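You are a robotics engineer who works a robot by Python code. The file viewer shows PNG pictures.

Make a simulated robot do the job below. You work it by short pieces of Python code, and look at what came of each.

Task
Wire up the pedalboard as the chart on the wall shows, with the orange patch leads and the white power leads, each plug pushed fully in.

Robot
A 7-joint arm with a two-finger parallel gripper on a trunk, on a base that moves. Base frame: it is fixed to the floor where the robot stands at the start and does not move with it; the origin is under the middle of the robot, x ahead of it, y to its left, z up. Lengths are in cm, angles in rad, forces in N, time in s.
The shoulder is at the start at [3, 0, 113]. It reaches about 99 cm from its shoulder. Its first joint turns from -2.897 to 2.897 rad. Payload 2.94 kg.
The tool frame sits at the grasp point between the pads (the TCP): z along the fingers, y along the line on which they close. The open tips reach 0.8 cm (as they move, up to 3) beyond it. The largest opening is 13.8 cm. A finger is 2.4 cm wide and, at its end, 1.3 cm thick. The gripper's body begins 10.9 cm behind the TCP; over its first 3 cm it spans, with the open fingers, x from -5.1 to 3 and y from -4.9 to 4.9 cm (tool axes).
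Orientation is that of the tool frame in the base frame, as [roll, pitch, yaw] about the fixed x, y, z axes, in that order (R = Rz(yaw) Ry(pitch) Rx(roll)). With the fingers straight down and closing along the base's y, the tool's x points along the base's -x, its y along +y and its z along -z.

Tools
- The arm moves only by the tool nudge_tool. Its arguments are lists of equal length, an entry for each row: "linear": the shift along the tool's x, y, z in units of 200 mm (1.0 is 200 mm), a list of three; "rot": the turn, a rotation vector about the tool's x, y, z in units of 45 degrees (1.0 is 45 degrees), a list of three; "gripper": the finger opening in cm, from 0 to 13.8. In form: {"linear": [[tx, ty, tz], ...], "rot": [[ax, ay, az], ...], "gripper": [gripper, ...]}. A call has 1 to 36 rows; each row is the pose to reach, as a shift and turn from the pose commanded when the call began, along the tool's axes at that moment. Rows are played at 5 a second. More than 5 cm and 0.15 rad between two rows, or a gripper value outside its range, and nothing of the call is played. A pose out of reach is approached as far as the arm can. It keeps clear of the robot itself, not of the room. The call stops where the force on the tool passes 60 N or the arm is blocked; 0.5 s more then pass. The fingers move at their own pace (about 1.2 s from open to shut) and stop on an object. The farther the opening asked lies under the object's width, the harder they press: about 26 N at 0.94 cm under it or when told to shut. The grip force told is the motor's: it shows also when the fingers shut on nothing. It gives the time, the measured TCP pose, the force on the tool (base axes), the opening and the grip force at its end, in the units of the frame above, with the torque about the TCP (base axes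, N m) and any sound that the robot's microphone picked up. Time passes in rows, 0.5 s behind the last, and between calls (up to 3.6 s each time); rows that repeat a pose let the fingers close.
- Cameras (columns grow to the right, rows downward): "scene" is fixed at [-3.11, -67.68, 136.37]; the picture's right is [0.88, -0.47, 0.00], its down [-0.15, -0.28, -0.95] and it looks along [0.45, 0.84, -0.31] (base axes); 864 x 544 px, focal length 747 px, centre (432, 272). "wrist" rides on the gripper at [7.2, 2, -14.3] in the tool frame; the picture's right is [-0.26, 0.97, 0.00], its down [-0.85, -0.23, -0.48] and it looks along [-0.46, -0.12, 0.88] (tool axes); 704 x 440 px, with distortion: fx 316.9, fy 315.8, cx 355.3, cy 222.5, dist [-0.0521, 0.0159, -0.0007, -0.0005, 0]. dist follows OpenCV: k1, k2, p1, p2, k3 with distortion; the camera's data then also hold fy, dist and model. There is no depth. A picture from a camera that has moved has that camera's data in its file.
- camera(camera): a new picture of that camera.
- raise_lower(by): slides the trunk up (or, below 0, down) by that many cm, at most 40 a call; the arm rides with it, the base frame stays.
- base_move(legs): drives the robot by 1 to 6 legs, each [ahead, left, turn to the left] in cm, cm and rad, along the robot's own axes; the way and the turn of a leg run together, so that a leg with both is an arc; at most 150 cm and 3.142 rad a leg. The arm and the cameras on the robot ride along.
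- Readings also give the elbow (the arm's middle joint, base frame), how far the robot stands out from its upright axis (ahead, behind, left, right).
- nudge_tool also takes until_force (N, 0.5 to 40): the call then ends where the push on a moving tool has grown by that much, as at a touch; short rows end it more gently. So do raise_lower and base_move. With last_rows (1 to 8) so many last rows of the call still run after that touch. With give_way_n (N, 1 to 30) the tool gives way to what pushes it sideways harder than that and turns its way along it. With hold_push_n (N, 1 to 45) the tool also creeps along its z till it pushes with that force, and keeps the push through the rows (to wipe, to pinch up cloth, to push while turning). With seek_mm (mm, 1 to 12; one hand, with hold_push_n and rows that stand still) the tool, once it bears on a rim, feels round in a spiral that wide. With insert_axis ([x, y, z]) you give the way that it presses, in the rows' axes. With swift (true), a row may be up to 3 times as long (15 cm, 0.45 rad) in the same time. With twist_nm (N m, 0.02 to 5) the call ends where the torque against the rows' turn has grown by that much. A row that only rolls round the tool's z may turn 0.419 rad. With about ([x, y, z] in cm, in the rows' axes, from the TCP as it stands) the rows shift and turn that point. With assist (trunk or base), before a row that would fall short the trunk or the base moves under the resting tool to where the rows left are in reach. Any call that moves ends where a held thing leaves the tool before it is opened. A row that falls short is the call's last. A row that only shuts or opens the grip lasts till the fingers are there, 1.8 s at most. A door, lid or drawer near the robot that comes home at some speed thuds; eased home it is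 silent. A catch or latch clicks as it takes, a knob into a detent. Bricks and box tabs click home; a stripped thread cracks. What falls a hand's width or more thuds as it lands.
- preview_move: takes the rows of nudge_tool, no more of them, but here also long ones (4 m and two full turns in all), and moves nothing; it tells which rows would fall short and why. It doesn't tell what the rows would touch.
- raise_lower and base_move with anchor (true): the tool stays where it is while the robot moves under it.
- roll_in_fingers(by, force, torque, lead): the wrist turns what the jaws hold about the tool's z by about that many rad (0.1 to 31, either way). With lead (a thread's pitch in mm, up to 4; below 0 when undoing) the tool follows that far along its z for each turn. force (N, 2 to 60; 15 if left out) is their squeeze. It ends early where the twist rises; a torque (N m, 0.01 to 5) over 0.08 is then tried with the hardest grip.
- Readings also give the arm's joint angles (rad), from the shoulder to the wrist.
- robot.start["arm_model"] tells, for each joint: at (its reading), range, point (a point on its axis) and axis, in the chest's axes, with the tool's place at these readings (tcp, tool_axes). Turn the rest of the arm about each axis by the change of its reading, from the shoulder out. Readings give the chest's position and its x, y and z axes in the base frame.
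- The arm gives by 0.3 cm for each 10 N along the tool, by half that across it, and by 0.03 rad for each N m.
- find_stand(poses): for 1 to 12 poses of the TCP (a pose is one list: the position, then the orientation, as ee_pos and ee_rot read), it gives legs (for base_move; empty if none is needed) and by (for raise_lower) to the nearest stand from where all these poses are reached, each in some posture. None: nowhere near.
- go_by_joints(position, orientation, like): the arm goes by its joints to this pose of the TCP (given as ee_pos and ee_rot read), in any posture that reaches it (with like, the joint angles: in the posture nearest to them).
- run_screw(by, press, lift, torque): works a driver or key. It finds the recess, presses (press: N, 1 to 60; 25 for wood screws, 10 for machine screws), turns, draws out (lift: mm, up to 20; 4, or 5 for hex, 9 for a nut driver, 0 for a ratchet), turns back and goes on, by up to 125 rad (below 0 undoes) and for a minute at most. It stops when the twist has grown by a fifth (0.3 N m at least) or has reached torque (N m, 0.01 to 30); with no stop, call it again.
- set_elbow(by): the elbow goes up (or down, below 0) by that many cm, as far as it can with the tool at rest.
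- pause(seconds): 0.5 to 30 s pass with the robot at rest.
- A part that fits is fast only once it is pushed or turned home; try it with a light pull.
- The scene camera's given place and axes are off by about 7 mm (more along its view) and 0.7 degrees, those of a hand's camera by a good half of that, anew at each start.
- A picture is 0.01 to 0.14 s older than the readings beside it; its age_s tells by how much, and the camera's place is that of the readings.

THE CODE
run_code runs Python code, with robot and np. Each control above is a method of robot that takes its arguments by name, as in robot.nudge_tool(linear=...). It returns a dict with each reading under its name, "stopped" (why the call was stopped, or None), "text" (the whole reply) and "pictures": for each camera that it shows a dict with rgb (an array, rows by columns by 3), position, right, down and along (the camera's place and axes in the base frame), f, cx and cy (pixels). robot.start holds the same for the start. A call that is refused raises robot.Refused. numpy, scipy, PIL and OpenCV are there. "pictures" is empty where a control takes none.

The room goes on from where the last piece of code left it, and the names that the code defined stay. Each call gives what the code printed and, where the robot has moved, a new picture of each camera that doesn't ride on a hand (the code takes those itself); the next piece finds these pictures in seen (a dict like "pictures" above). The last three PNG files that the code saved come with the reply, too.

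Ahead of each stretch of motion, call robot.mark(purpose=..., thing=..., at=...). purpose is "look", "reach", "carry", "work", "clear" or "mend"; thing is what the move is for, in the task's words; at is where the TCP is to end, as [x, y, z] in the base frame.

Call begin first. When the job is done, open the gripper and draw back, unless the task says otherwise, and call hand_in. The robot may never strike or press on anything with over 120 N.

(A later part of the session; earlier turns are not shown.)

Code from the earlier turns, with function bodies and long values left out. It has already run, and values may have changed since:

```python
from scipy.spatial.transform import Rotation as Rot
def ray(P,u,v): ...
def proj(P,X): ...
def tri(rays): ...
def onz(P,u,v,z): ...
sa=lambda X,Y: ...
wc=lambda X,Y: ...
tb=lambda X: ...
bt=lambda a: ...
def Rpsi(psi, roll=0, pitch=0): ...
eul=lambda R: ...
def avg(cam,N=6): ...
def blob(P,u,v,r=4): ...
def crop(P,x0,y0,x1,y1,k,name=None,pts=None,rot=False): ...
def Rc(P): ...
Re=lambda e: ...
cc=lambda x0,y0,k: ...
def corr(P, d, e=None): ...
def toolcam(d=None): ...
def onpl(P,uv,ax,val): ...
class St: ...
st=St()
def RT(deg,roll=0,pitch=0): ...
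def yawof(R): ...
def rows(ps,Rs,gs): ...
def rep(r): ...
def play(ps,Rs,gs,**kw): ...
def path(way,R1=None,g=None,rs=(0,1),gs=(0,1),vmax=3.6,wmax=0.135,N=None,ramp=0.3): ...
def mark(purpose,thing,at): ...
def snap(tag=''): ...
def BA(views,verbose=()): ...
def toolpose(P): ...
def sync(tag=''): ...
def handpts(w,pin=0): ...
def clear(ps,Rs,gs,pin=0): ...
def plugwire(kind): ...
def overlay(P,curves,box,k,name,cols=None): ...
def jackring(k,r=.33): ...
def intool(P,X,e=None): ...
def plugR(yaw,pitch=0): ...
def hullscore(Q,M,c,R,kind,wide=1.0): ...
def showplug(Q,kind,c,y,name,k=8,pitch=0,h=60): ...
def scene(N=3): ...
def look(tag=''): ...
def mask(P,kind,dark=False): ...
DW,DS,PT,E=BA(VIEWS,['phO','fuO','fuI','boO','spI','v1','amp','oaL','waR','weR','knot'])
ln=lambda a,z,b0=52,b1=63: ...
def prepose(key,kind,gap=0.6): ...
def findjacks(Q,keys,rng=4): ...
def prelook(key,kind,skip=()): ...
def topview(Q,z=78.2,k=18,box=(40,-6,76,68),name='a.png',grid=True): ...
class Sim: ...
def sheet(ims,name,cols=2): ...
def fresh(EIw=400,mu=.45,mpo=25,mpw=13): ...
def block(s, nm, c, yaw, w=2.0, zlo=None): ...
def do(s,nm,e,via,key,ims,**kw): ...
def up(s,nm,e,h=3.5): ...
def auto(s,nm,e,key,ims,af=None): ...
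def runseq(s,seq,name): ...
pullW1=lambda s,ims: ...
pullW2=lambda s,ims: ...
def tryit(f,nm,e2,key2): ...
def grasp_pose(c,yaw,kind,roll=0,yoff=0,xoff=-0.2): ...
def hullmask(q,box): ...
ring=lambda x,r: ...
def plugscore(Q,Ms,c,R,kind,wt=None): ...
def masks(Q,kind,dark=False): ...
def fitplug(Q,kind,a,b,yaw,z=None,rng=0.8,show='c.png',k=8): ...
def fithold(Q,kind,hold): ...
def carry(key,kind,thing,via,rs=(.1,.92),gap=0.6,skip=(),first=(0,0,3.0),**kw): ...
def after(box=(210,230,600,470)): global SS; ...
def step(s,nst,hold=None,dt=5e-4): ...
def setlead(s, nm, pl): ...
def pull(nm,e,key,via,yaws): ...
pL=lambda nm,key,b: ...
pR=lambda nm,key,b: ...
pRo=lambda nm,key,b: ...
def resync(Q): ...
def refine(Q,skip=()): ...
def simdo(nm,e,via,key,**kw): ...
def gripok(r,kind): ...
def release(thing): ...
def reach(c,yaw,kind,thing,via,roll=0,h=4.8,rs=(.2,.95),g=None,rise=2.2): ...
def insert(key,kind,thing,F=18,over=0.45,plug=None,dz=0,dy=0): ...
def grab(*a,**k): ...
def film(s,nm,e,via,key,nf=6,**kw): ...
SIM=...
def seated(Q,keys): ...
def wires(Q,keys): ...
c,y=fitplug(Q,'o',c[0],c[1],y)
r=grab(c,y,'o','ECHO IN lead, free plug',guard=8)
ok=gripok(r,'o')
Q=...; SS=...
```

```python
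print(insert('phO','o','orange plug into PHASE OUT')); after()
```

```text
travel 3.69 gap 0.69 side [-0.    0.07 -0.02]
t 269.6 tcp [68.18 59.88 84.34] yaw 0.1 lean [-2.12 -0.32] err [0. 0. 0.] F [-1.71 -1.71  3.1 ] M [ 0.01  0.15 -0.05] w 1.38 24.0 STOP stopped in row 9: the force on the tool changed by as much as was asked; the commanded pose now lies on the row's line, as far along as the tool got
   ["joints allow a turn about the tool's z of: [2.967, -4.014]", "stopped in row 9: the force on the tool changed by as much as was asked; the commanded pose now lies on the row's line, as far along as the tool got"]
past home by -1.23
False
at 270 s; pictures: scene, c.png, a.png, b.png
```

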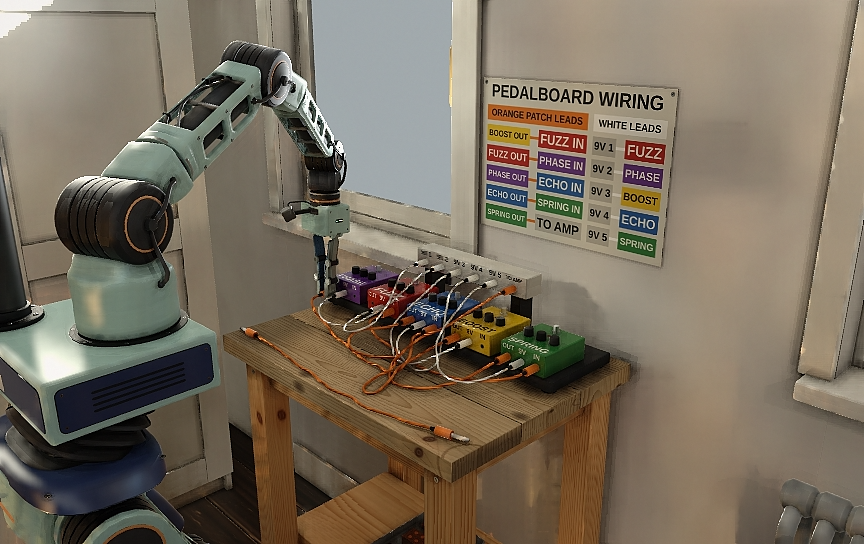

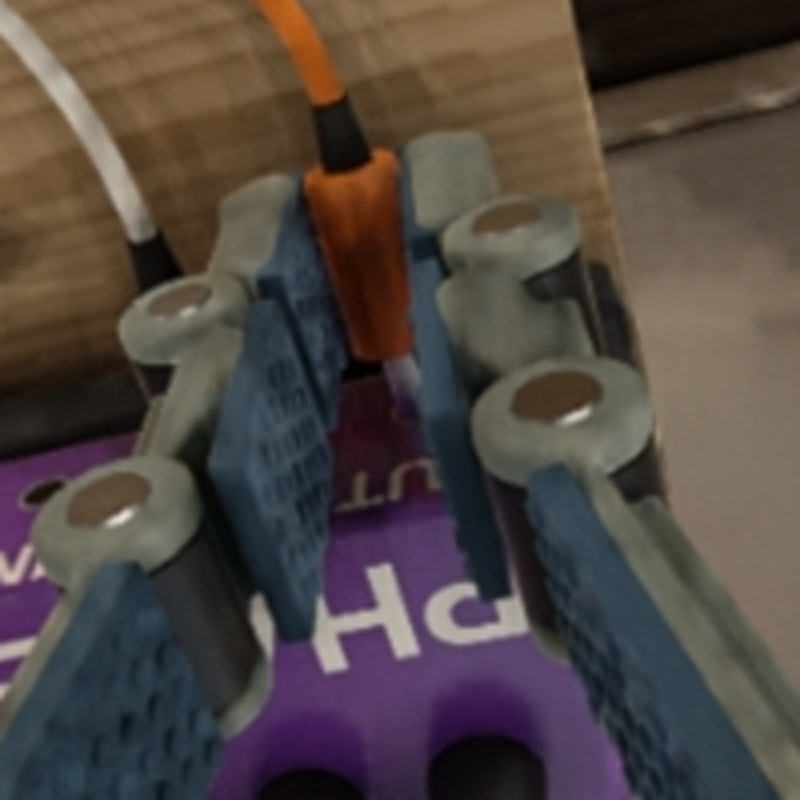

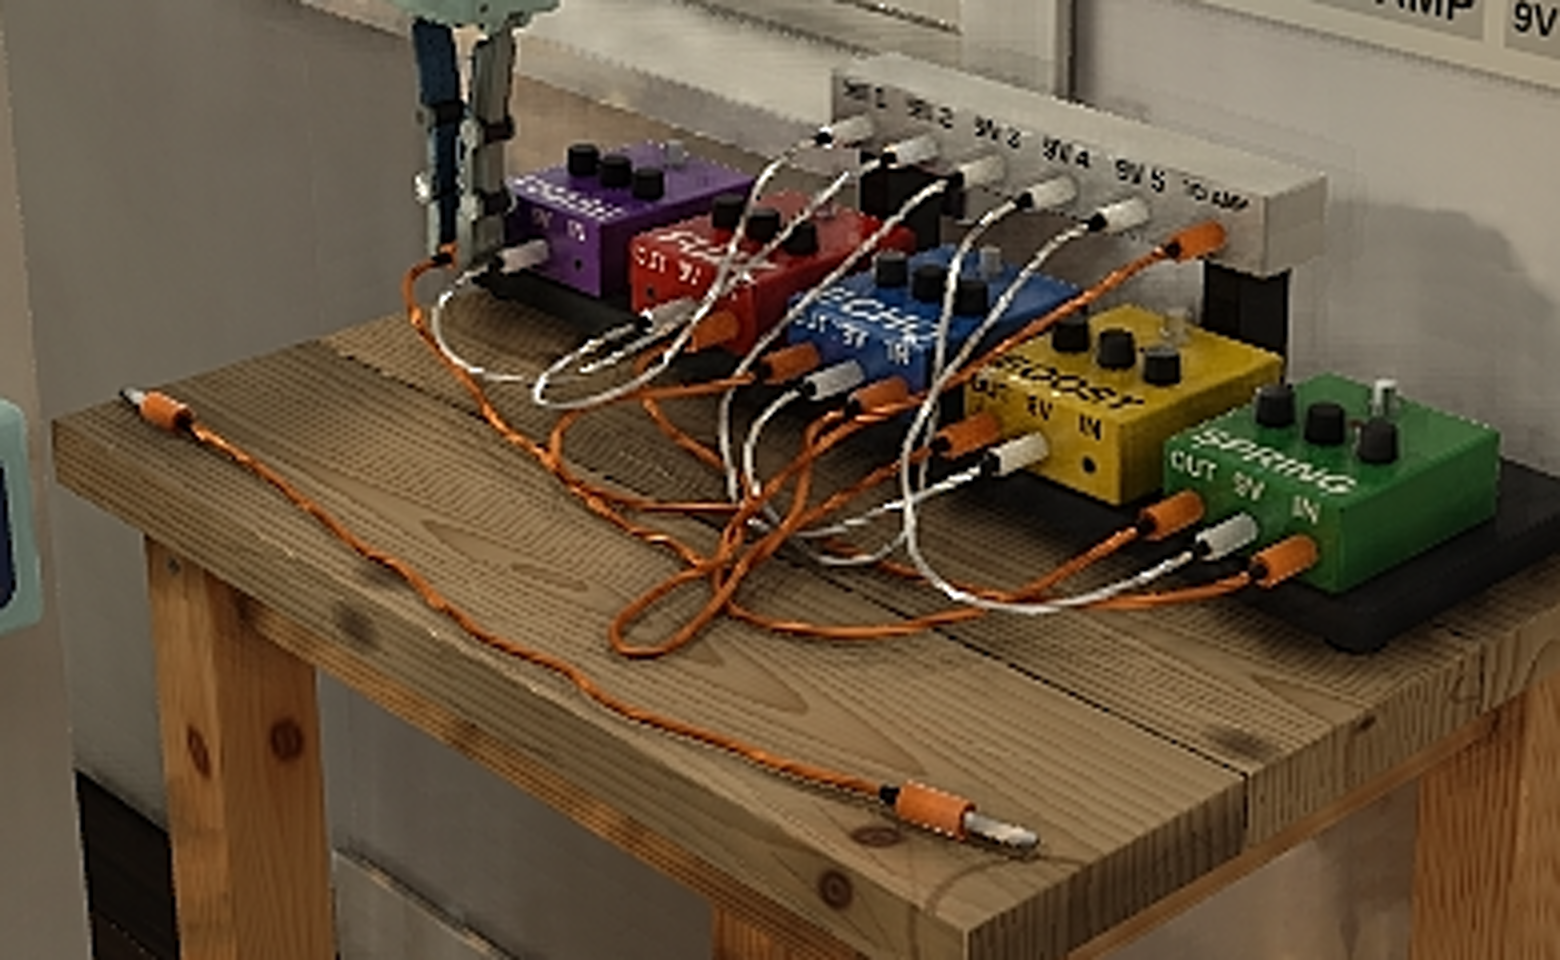

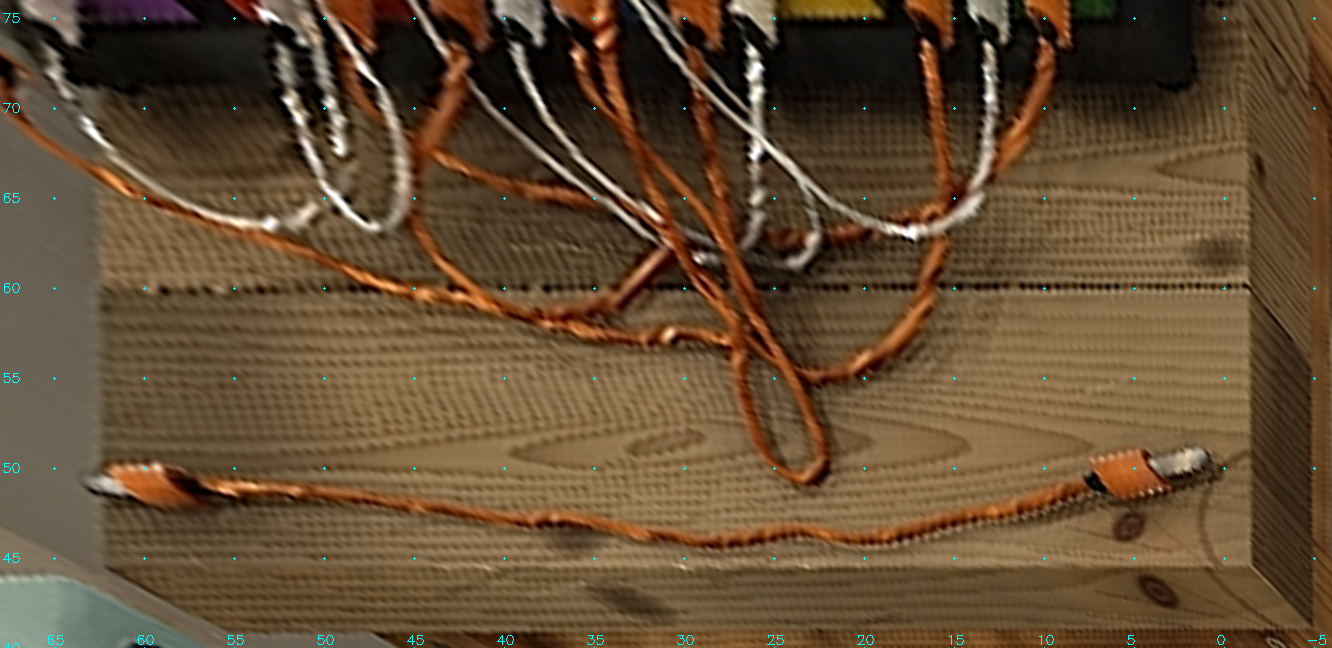

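```python
print(st.r['text'])
p0,R0=st.p.copy(),st.R.copy()
P=snap('stuck');pc,Rcam=toolpose(P)
print('arm',tb(p0),'cam',tb(pc),'cam lean',np.degrees(tb(Rcam[:,2])[:2]),'yaw',yawof(Rcam))
Q=look('stuck');Q,ob=refine(Q)
tc=toolcam();jt=tc['position']+Rc(tc)@(Rc(Q).T@(PT['phO']-Q['position']));print('jack in tool',jt,'lean',np.degrees(tb(st.R[:,2])[:2]),'p',tb(st.p),'goal',tb(st.pe))
h=fithold(Q,'o',st.hold);print('seen',h)
overlay(Q,[proj(tc,c_+[h[0],0,h[2]]) for c_ in plugwire('o')]+[proj(Q,jackring('phO'))]+wires(Q,['ph9']),(280,155,415,285),7,'c.png');crop(Q,0,0,704,440,2,'b.png')
S2=scene();crop(S2,300,250,370,320,12,'a.png')
```

```text
time_s: 269.6
ee_pos: [50.02, 75.71, 84.34]
ee_rot: [-3.136, -0.037, -2.874]
ft_force: [-1.2, -2.1, 3.1]
moment: [-0.03, 0.15, -0.05]
grip_width: 1.38
grasp_force: 24.0
joint angles: [-0.353, 1.009, 0.22, 1.216, -0.208, 0.976, 0.616]
elbow: [31.7, 52.92, 129.58]
joints allow a turn about the tool's z of: [2.967, -4.014]
trunk travel left (down, up): [-35.1, 10.3]
robot x, y, heading: [3.08, 32.47, 0.287]
stands out: [63.4, 28.3, 33.5, 28.3]
chest position: [3.45, 32.15, 113.04]
chest axes: [[0.9584, 0.2855, 0.0004], [-0.2855, 0.9584, 0.0003], [-0.0003, -0.0004, 1.0]]
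stopped in row 9: the force on the tool changed by as much as was asked; the commanded pose now lies on the row's line, as far along as the tool got
arm [68.18 59.88 84.34] cam [68.28 59.74 84.34] cam lean [-2.25 -0.35] yaw 0.10090900350606105
cam-cmd [ 0.1  -0.14  0.  ] ee-cmd [0. 0. 0.]
jacks {'fuO': 0.1} shift [ 0.01 -0.02  0.02]
jack in tool [-2.71  0.03  2.2 ] lean [-2.17 -0.35] p [68.23 59.8  84.36] goal [69.41 59.82 84.5 ]
seen [-0.05 -0.    2.44]
at 270 s; pictures: c.png, b.png, a.png
```

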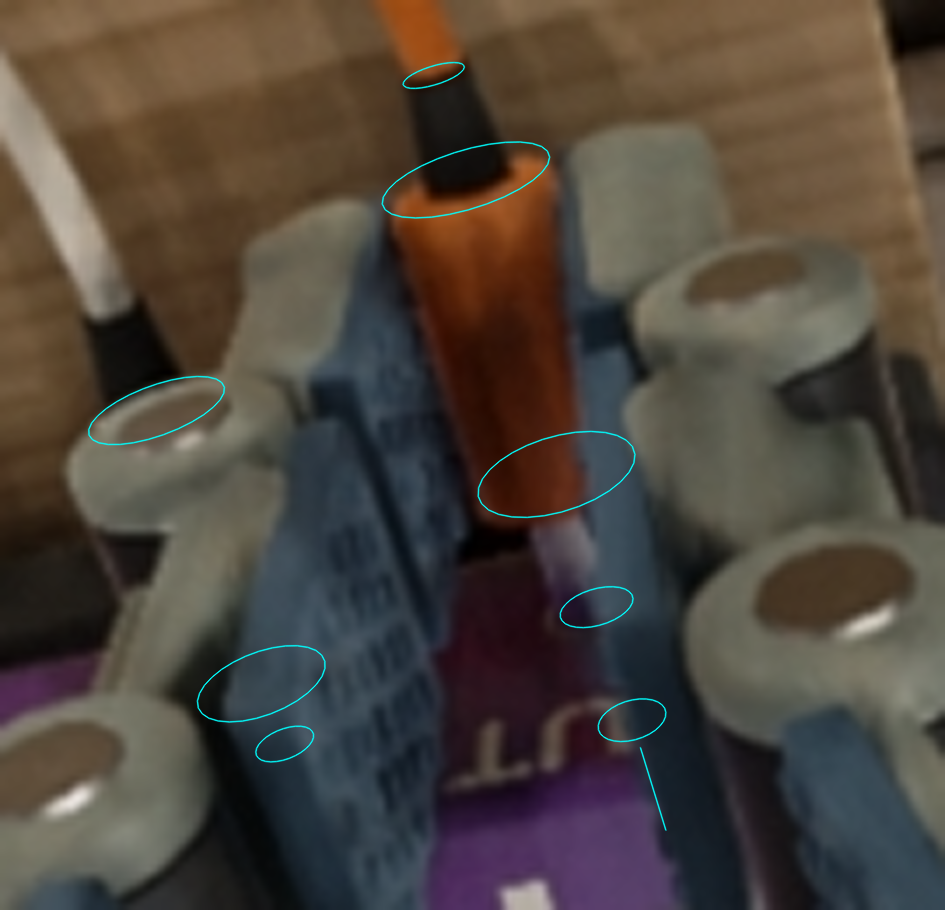

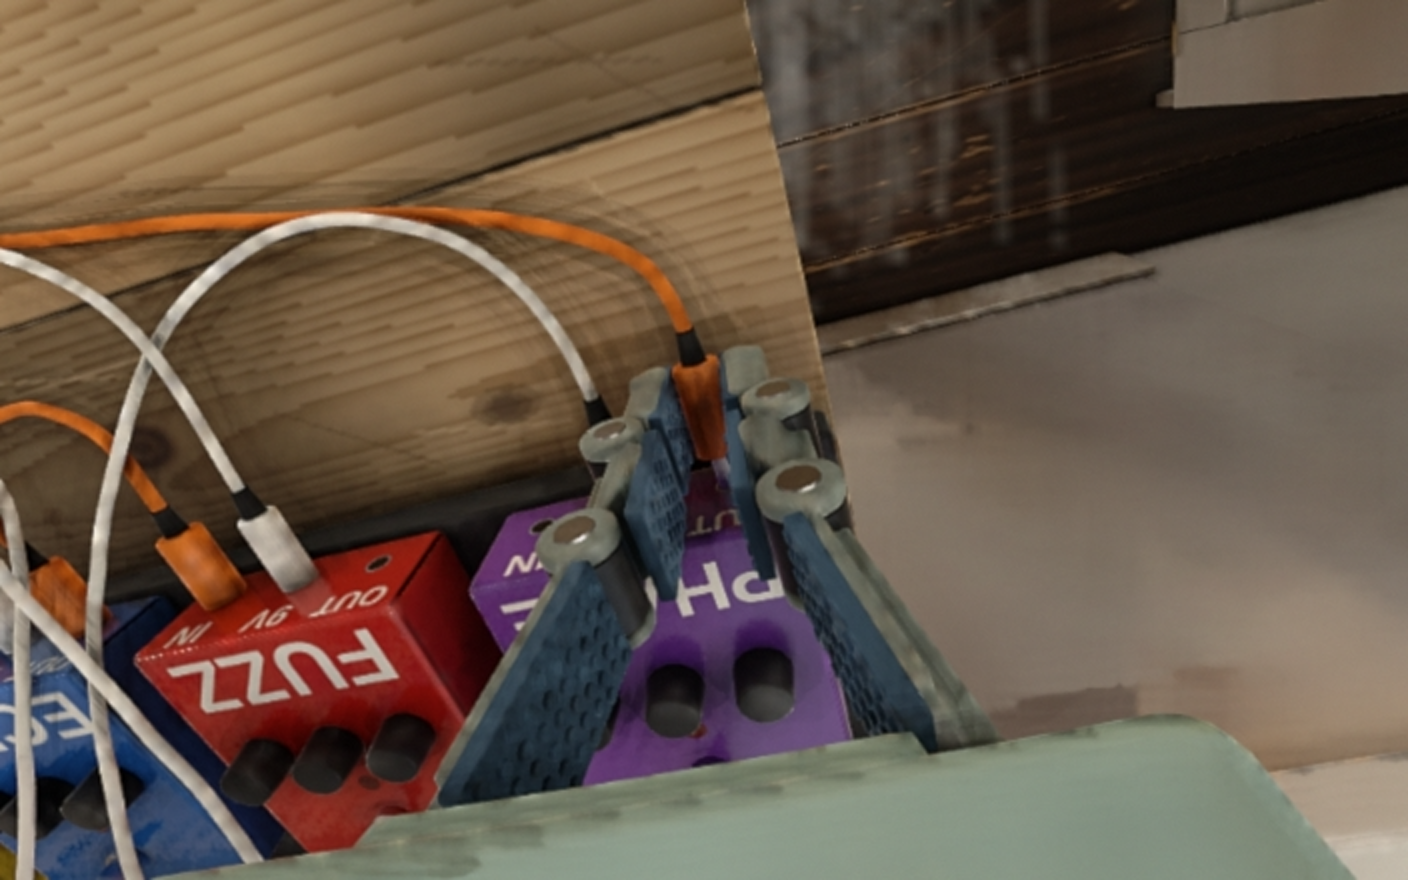

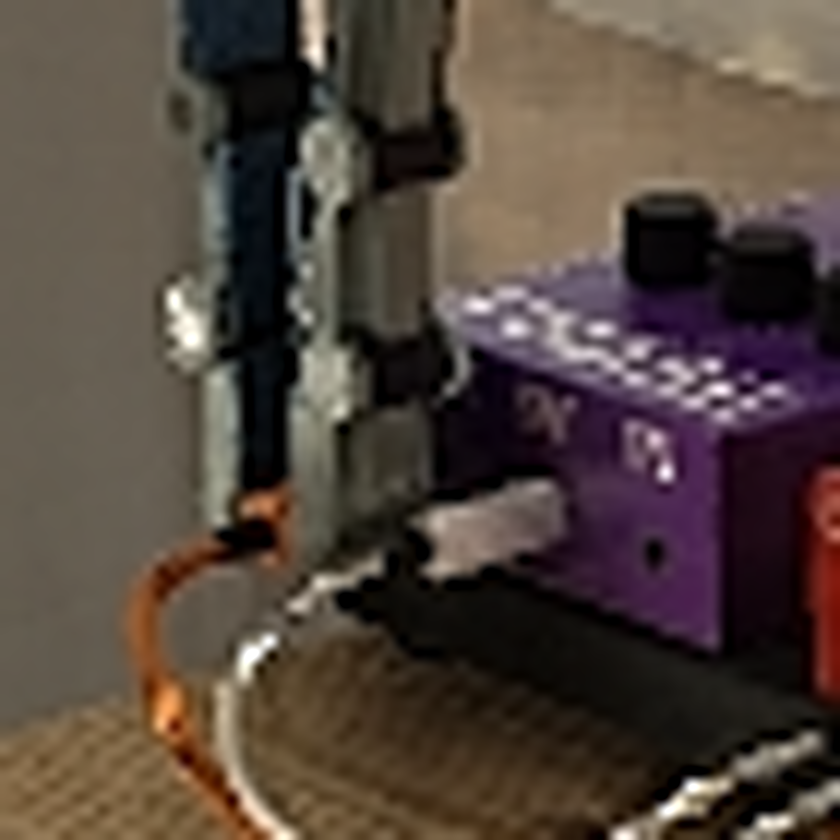

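```python
mark('mend','orange plug in PHASE OUT, level it',[68.15,59.8,84.53])
pl=path([[68.15,59.8,84.53]],RT(0),N=2)
r=play(pl[0]+[pl[0][-1]],pl[1]+[pl[1][-1]],[st.g]*3)
Q=look('level');Q,ob=refine(Q)
tc=toolcam();jt=tc['position']+Rc(tc)@(Rc(Q).T@(PT['phO']-Q['position']));print('jack in tool',jt,'lean',np.degrees(tb(st.R[:,2])[:2]),'p',tb(st.p))
h=fithold(Q,'o',st.hold);print('seen',h)
overlay(Q,[proj(tc,c_+[h[0],0,h[2]]) for c_ in plugwire('o')]+[proj(Q,jackring('phO'))],(280,155,415,285),7,'c.png')
```

```text
t 270.4 tcp [68.05 59.66 84.4 ] yaw 0.1 lean [0.06 0.21] err [-0.1  -0.14 -0.13] F [ 0.93 -0.77 -1.5 ] M [-0.    0.25 -0.02] w 1.38 24.1  
   ["joints allow a turn about the tool's z of: [2.967, -4.014]"]
cam-cmd [-0.08  0.01 -0.21] ee-cmd [-0.1  -0.14 -0.13]
jacks {'fuO': 0.1} shift [ 0.    0.04 -0.03]
jack in tool [-2.77 -0.    2.31] lean [0.07 0.18] p [68.09 59.81 84.37]
seen [-0.07  0.    2.44]
at 270 s; pictures: scene, c.png
```

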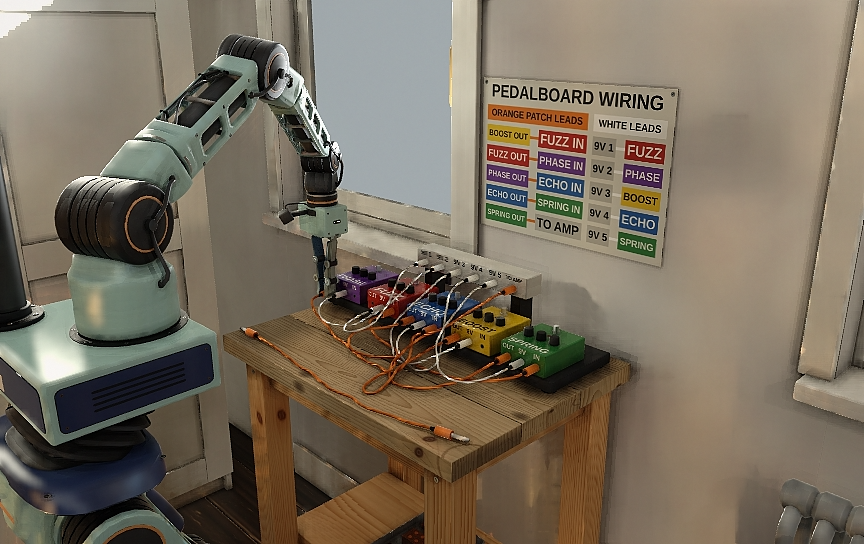

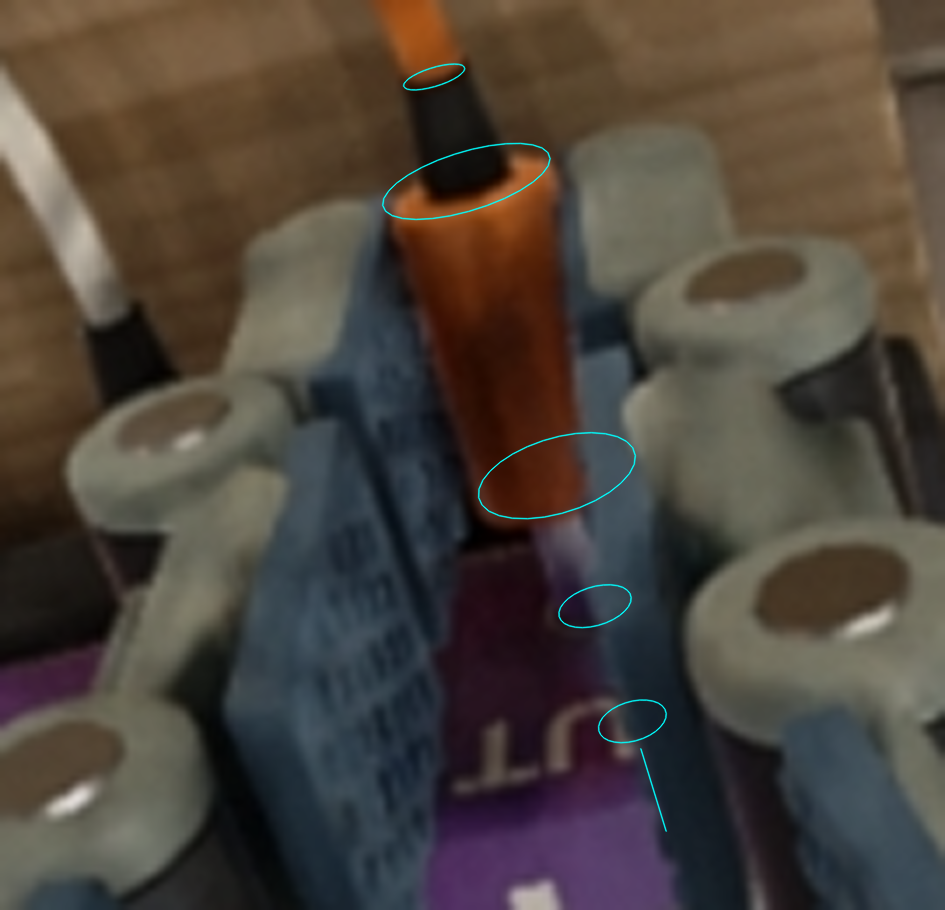

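```python
st.jt=jt;st.seen=h;st.tilt=Rot.from_euler('y',2.3,degrees=True).as_matrix()
try: ok=insert('phO','o','orange plug into PHASE OUT',plug=[-0.12,0,2.44],F=18,dz=-0.02)
finally: st.tilt=np.eye(3)
print(ok);after()
```

```text
travel 1.35 gap -1.65 side [-0.    0.01  0.11]
t 272.3 tcp [69.42 59.87 84.43] yaw 0.2 lean [-2.63 -0.33] err [-0.47  0.05 -0.06] F [-8.42 -1.23 -1.4 ] M [-0.05  0.23 -0.03] w 1.38 24.4  
   ["joints allow a turn about the tool's z of: [2.967, -4.014]", 'heard: snap']
past home by -0.02
t 273.2 tcp [69.39 59.87 84.39] yaw 0.2 lean [-1.89 -0.15] err [ 0.2   0.05 -0.1 ] F [ 3.38 -0.92 -3.8 ] M [0.02 0.1  0.02] w 1.38 24.7  
   ["joints allow a turn about the tool's z of: [2.967, -4.014]"]
True
at 273 s; pictures: scene, c.png, a.png, b.png
```

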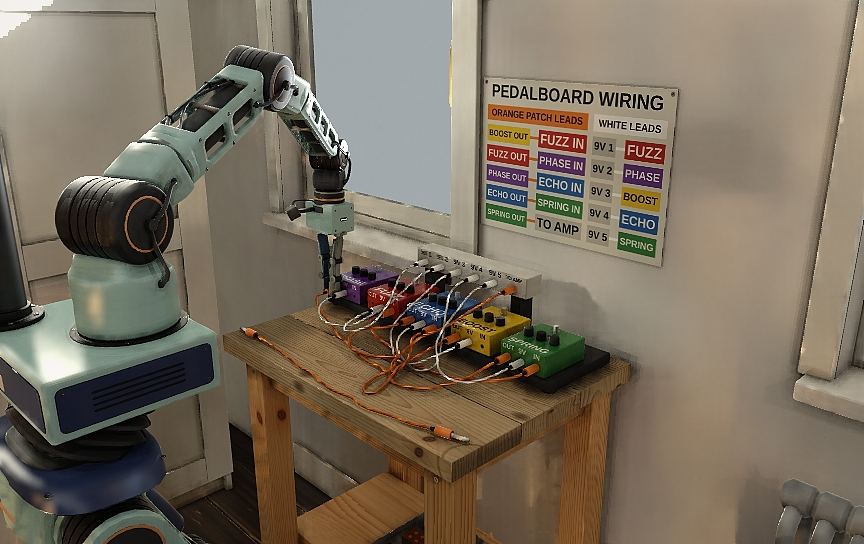

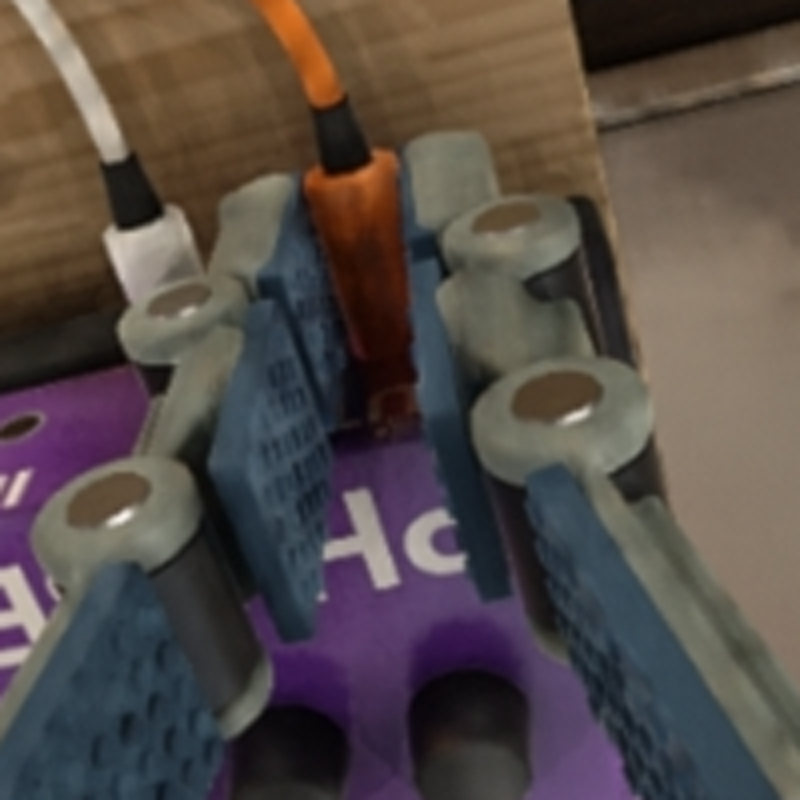

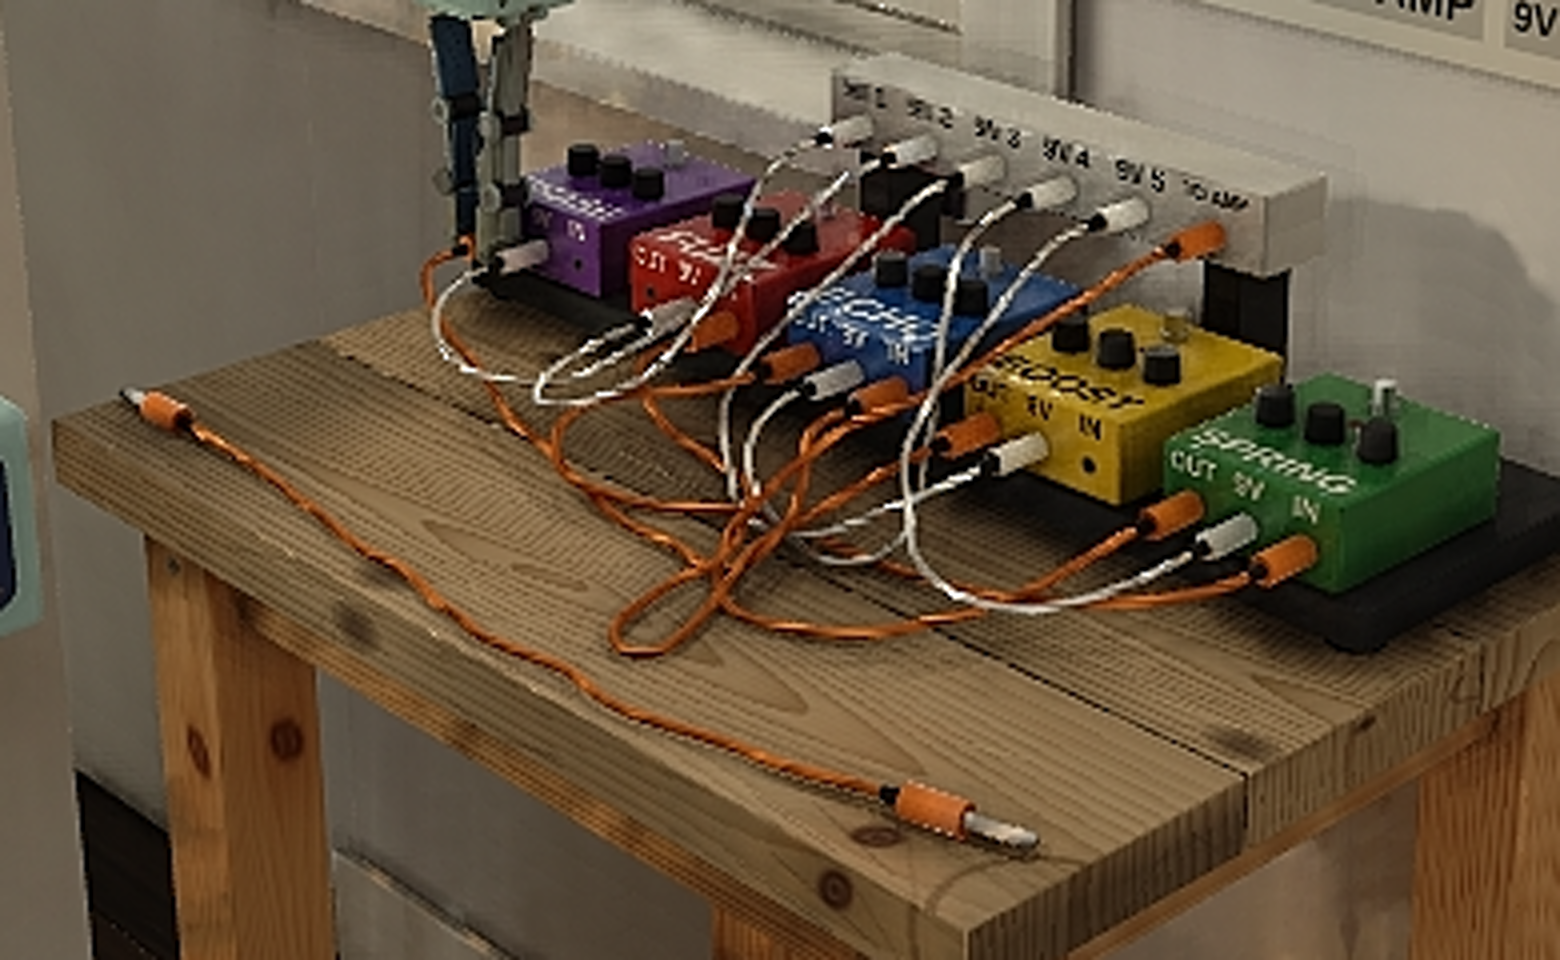

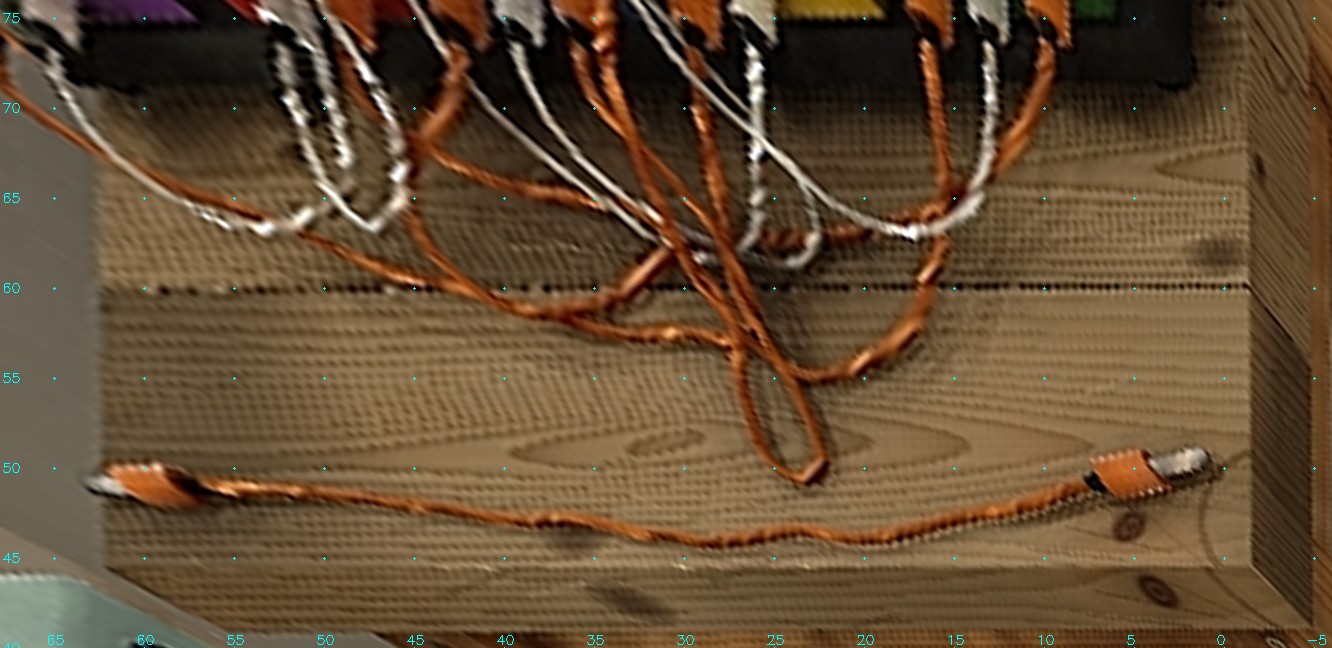

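```python
c,y=fitplug(SS,'o',48.6,58.3,88,show=None);y=(y+88)/2
release('orange plug in PHASE OUT')
Q=reach(c,y,'o','last orange lead, left plug',[[61,59.3,89]],roll=0,rise=2.6)
c,y=fitplug(Q,'o',c[0],c[1],y)
SS=scene();crop(SS,290,255,420,345,9,'a.png')
```

```text
plug [48.58 58.14 78.56] yaw 89.8 score 8
t 273.9 tcp [69.45 59.79 84.65] yaw 0.1 lean [-1.95 -0.04] err [0.14 0.01 0.16] F [0.34 0.11 0.  ] M [ 0.01 -0.02  0.02] w 1.94 0.1  
   ["joints allow a turn about the tool's z of: [2.967, -4.014]"]
rows 19 clear {'pedals': 0.14, 'knobs': 3.45, 'bar': 11.53}
t 278.1 tcp [48.56 57.98 85.62] yaw 89.0 lean [ 0.26 -0.12] err [-0.02  0.05 -0.15] F [-0.11  0.34  0.6 ] M [-0.04 -0.02  0.02] w 1.94 0.1  
   ["joints allow a turn about the tool's z of: [4.712, -3.142]"]
cam-cmd [-0.04 -0.07 -0.01] ee-cmd [-0.02  0.05 -0.15]
no jacks seen
plug [48.64 58.45 78.56] yaw 88.5 score 342
at 278 s; pictures: scene, b.png, c.png, a.png
```

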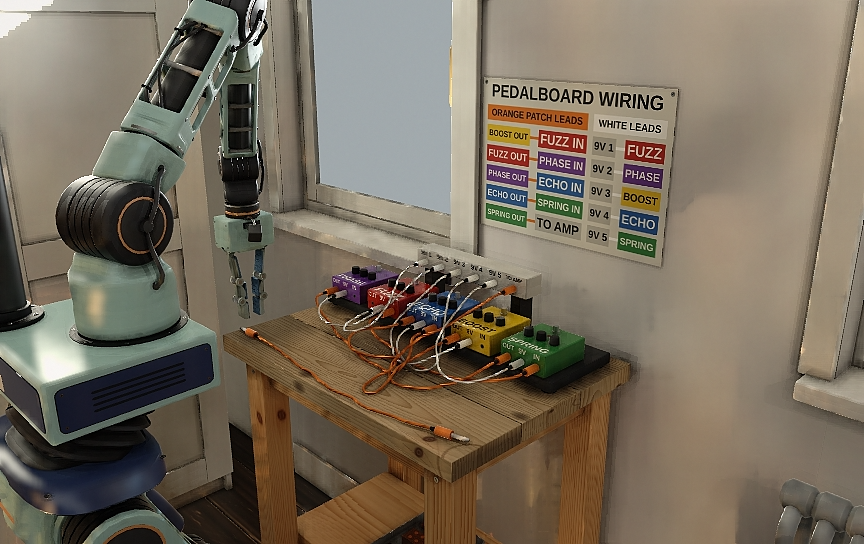

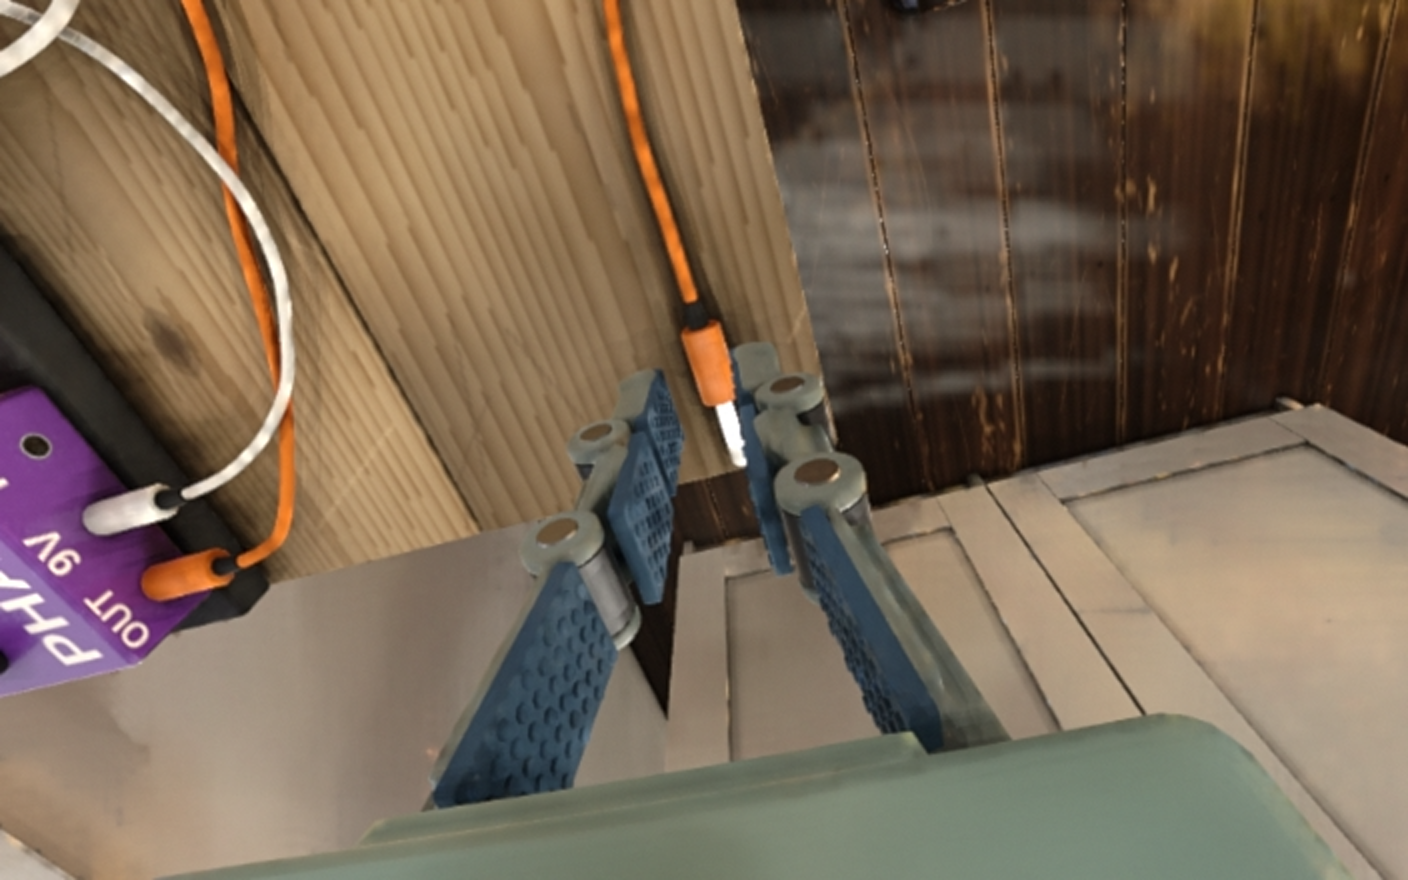

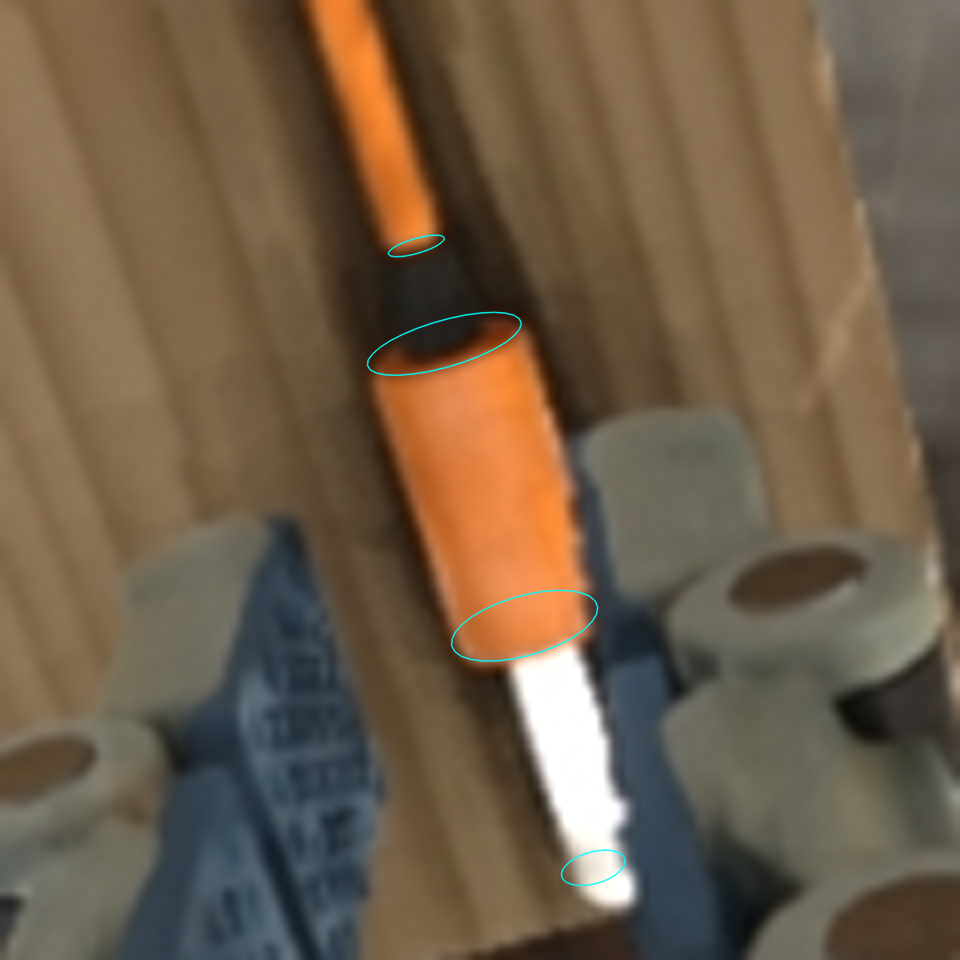

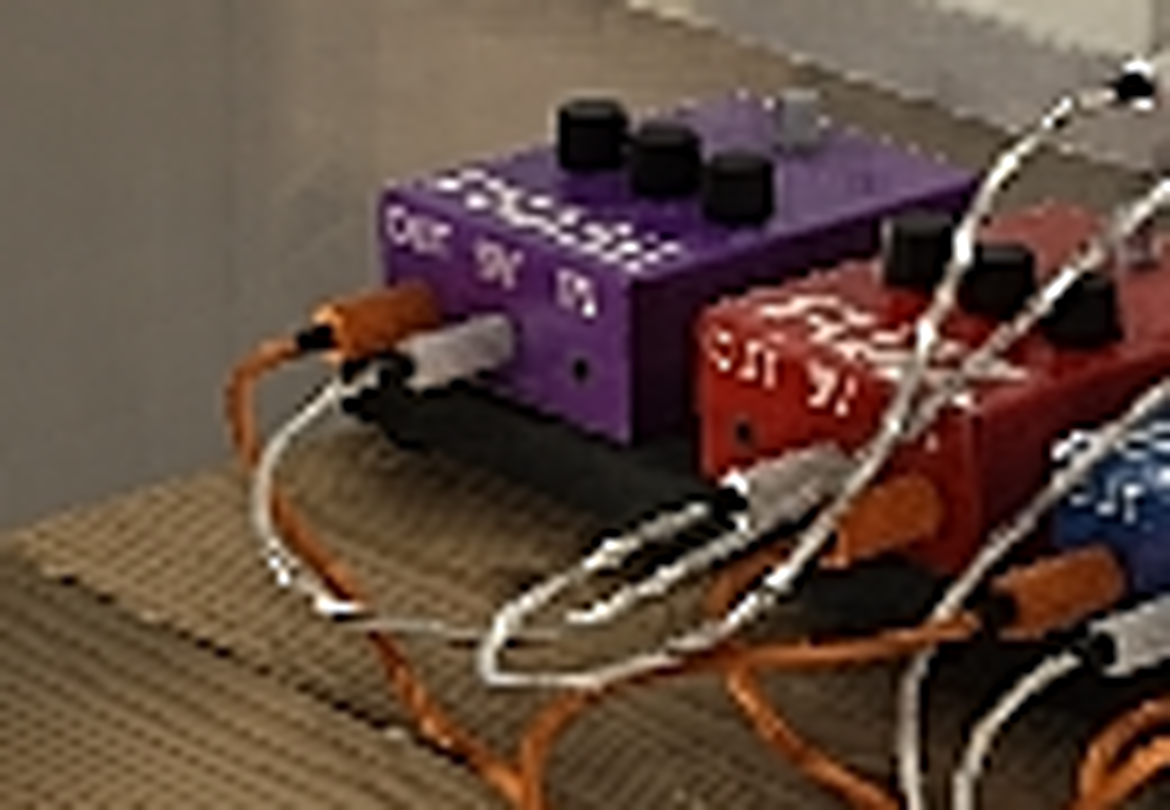

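```python
r=grab(c,y,'o','last orange lead, left plug',guard=8);ok=gripok(r,'o');print(ok)
if ok:
    via=[[56,55.6,84.8],[63.6,53.6,84.3]]
    Q=carry('phI','o','orange plug to PHASE IN',via,first=(0.3,-0.1,2.8),rs=(.08,.85))
    im=simdo('oe','L',[up(SIM,'oe','L',2.8)]+via,'phI')
    SS=scene();pw=st.p+st.R@np.array([st.seen[0],0,st.hold[2]])
    overlay(SS,[proj(SS,pw+w_@st.R.T) for w_ in plugwire('o')[:4]]+[proj(SS,jackring('phI'))],(305,275,375,330),14,'a.png')
```

```text
rows 5 clear {'pedals': 18.46, 'knobs': 21.36, 'bar': 30.61}
t 281.5 tcp [48.75 58.35 80.94] yaw 88.4 lean [ 0.26 -0.12] err [ 0.11  0.1  -0.03] F [ 0.19 -0.05 -0.4 ] M [-0.01  0.    0.03] w 1.36 24.4  
   ['mean force: [0.12, -0.03, 0.45]', "joints allow a turn about the tool's z of: [4.712, -3.142]"]
hold [-0.2   0.    2.41]
True
rows 18 clear {'pedals': 0.43, 'knobs': 4.03, 'bar': 12.69}
t 285.5 tcp [65.68 53.5  84.38] yaw 0.1 lean [ 0.29 -0.15] err [ 0.01 -0.1  -0.09] F [0.88 1.32 0.  ] M [-0.03  0.01  0.02] w 1.42 23.7  
   ["joints allow a turn about the tool's z of: [3.142, -4.189]"]
cam-cmd [ 0.02 -0.17  0.05] ee-cmd [ 0.01 -0.1  -0.09]
no jacks seen
jack in tool [-5.18  0.1   2.42] hold [-0.2   0.    2.41] seen [-0.07 -0.01  2.41]
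oe L from [48.64 58.16 78.59] yaw 86 pitch 4 {} -> phI {} {} | other [48.65  9.12 78.59] yaw -87
at 286 s; pictures: scene, c.png, b.png, a.png
```

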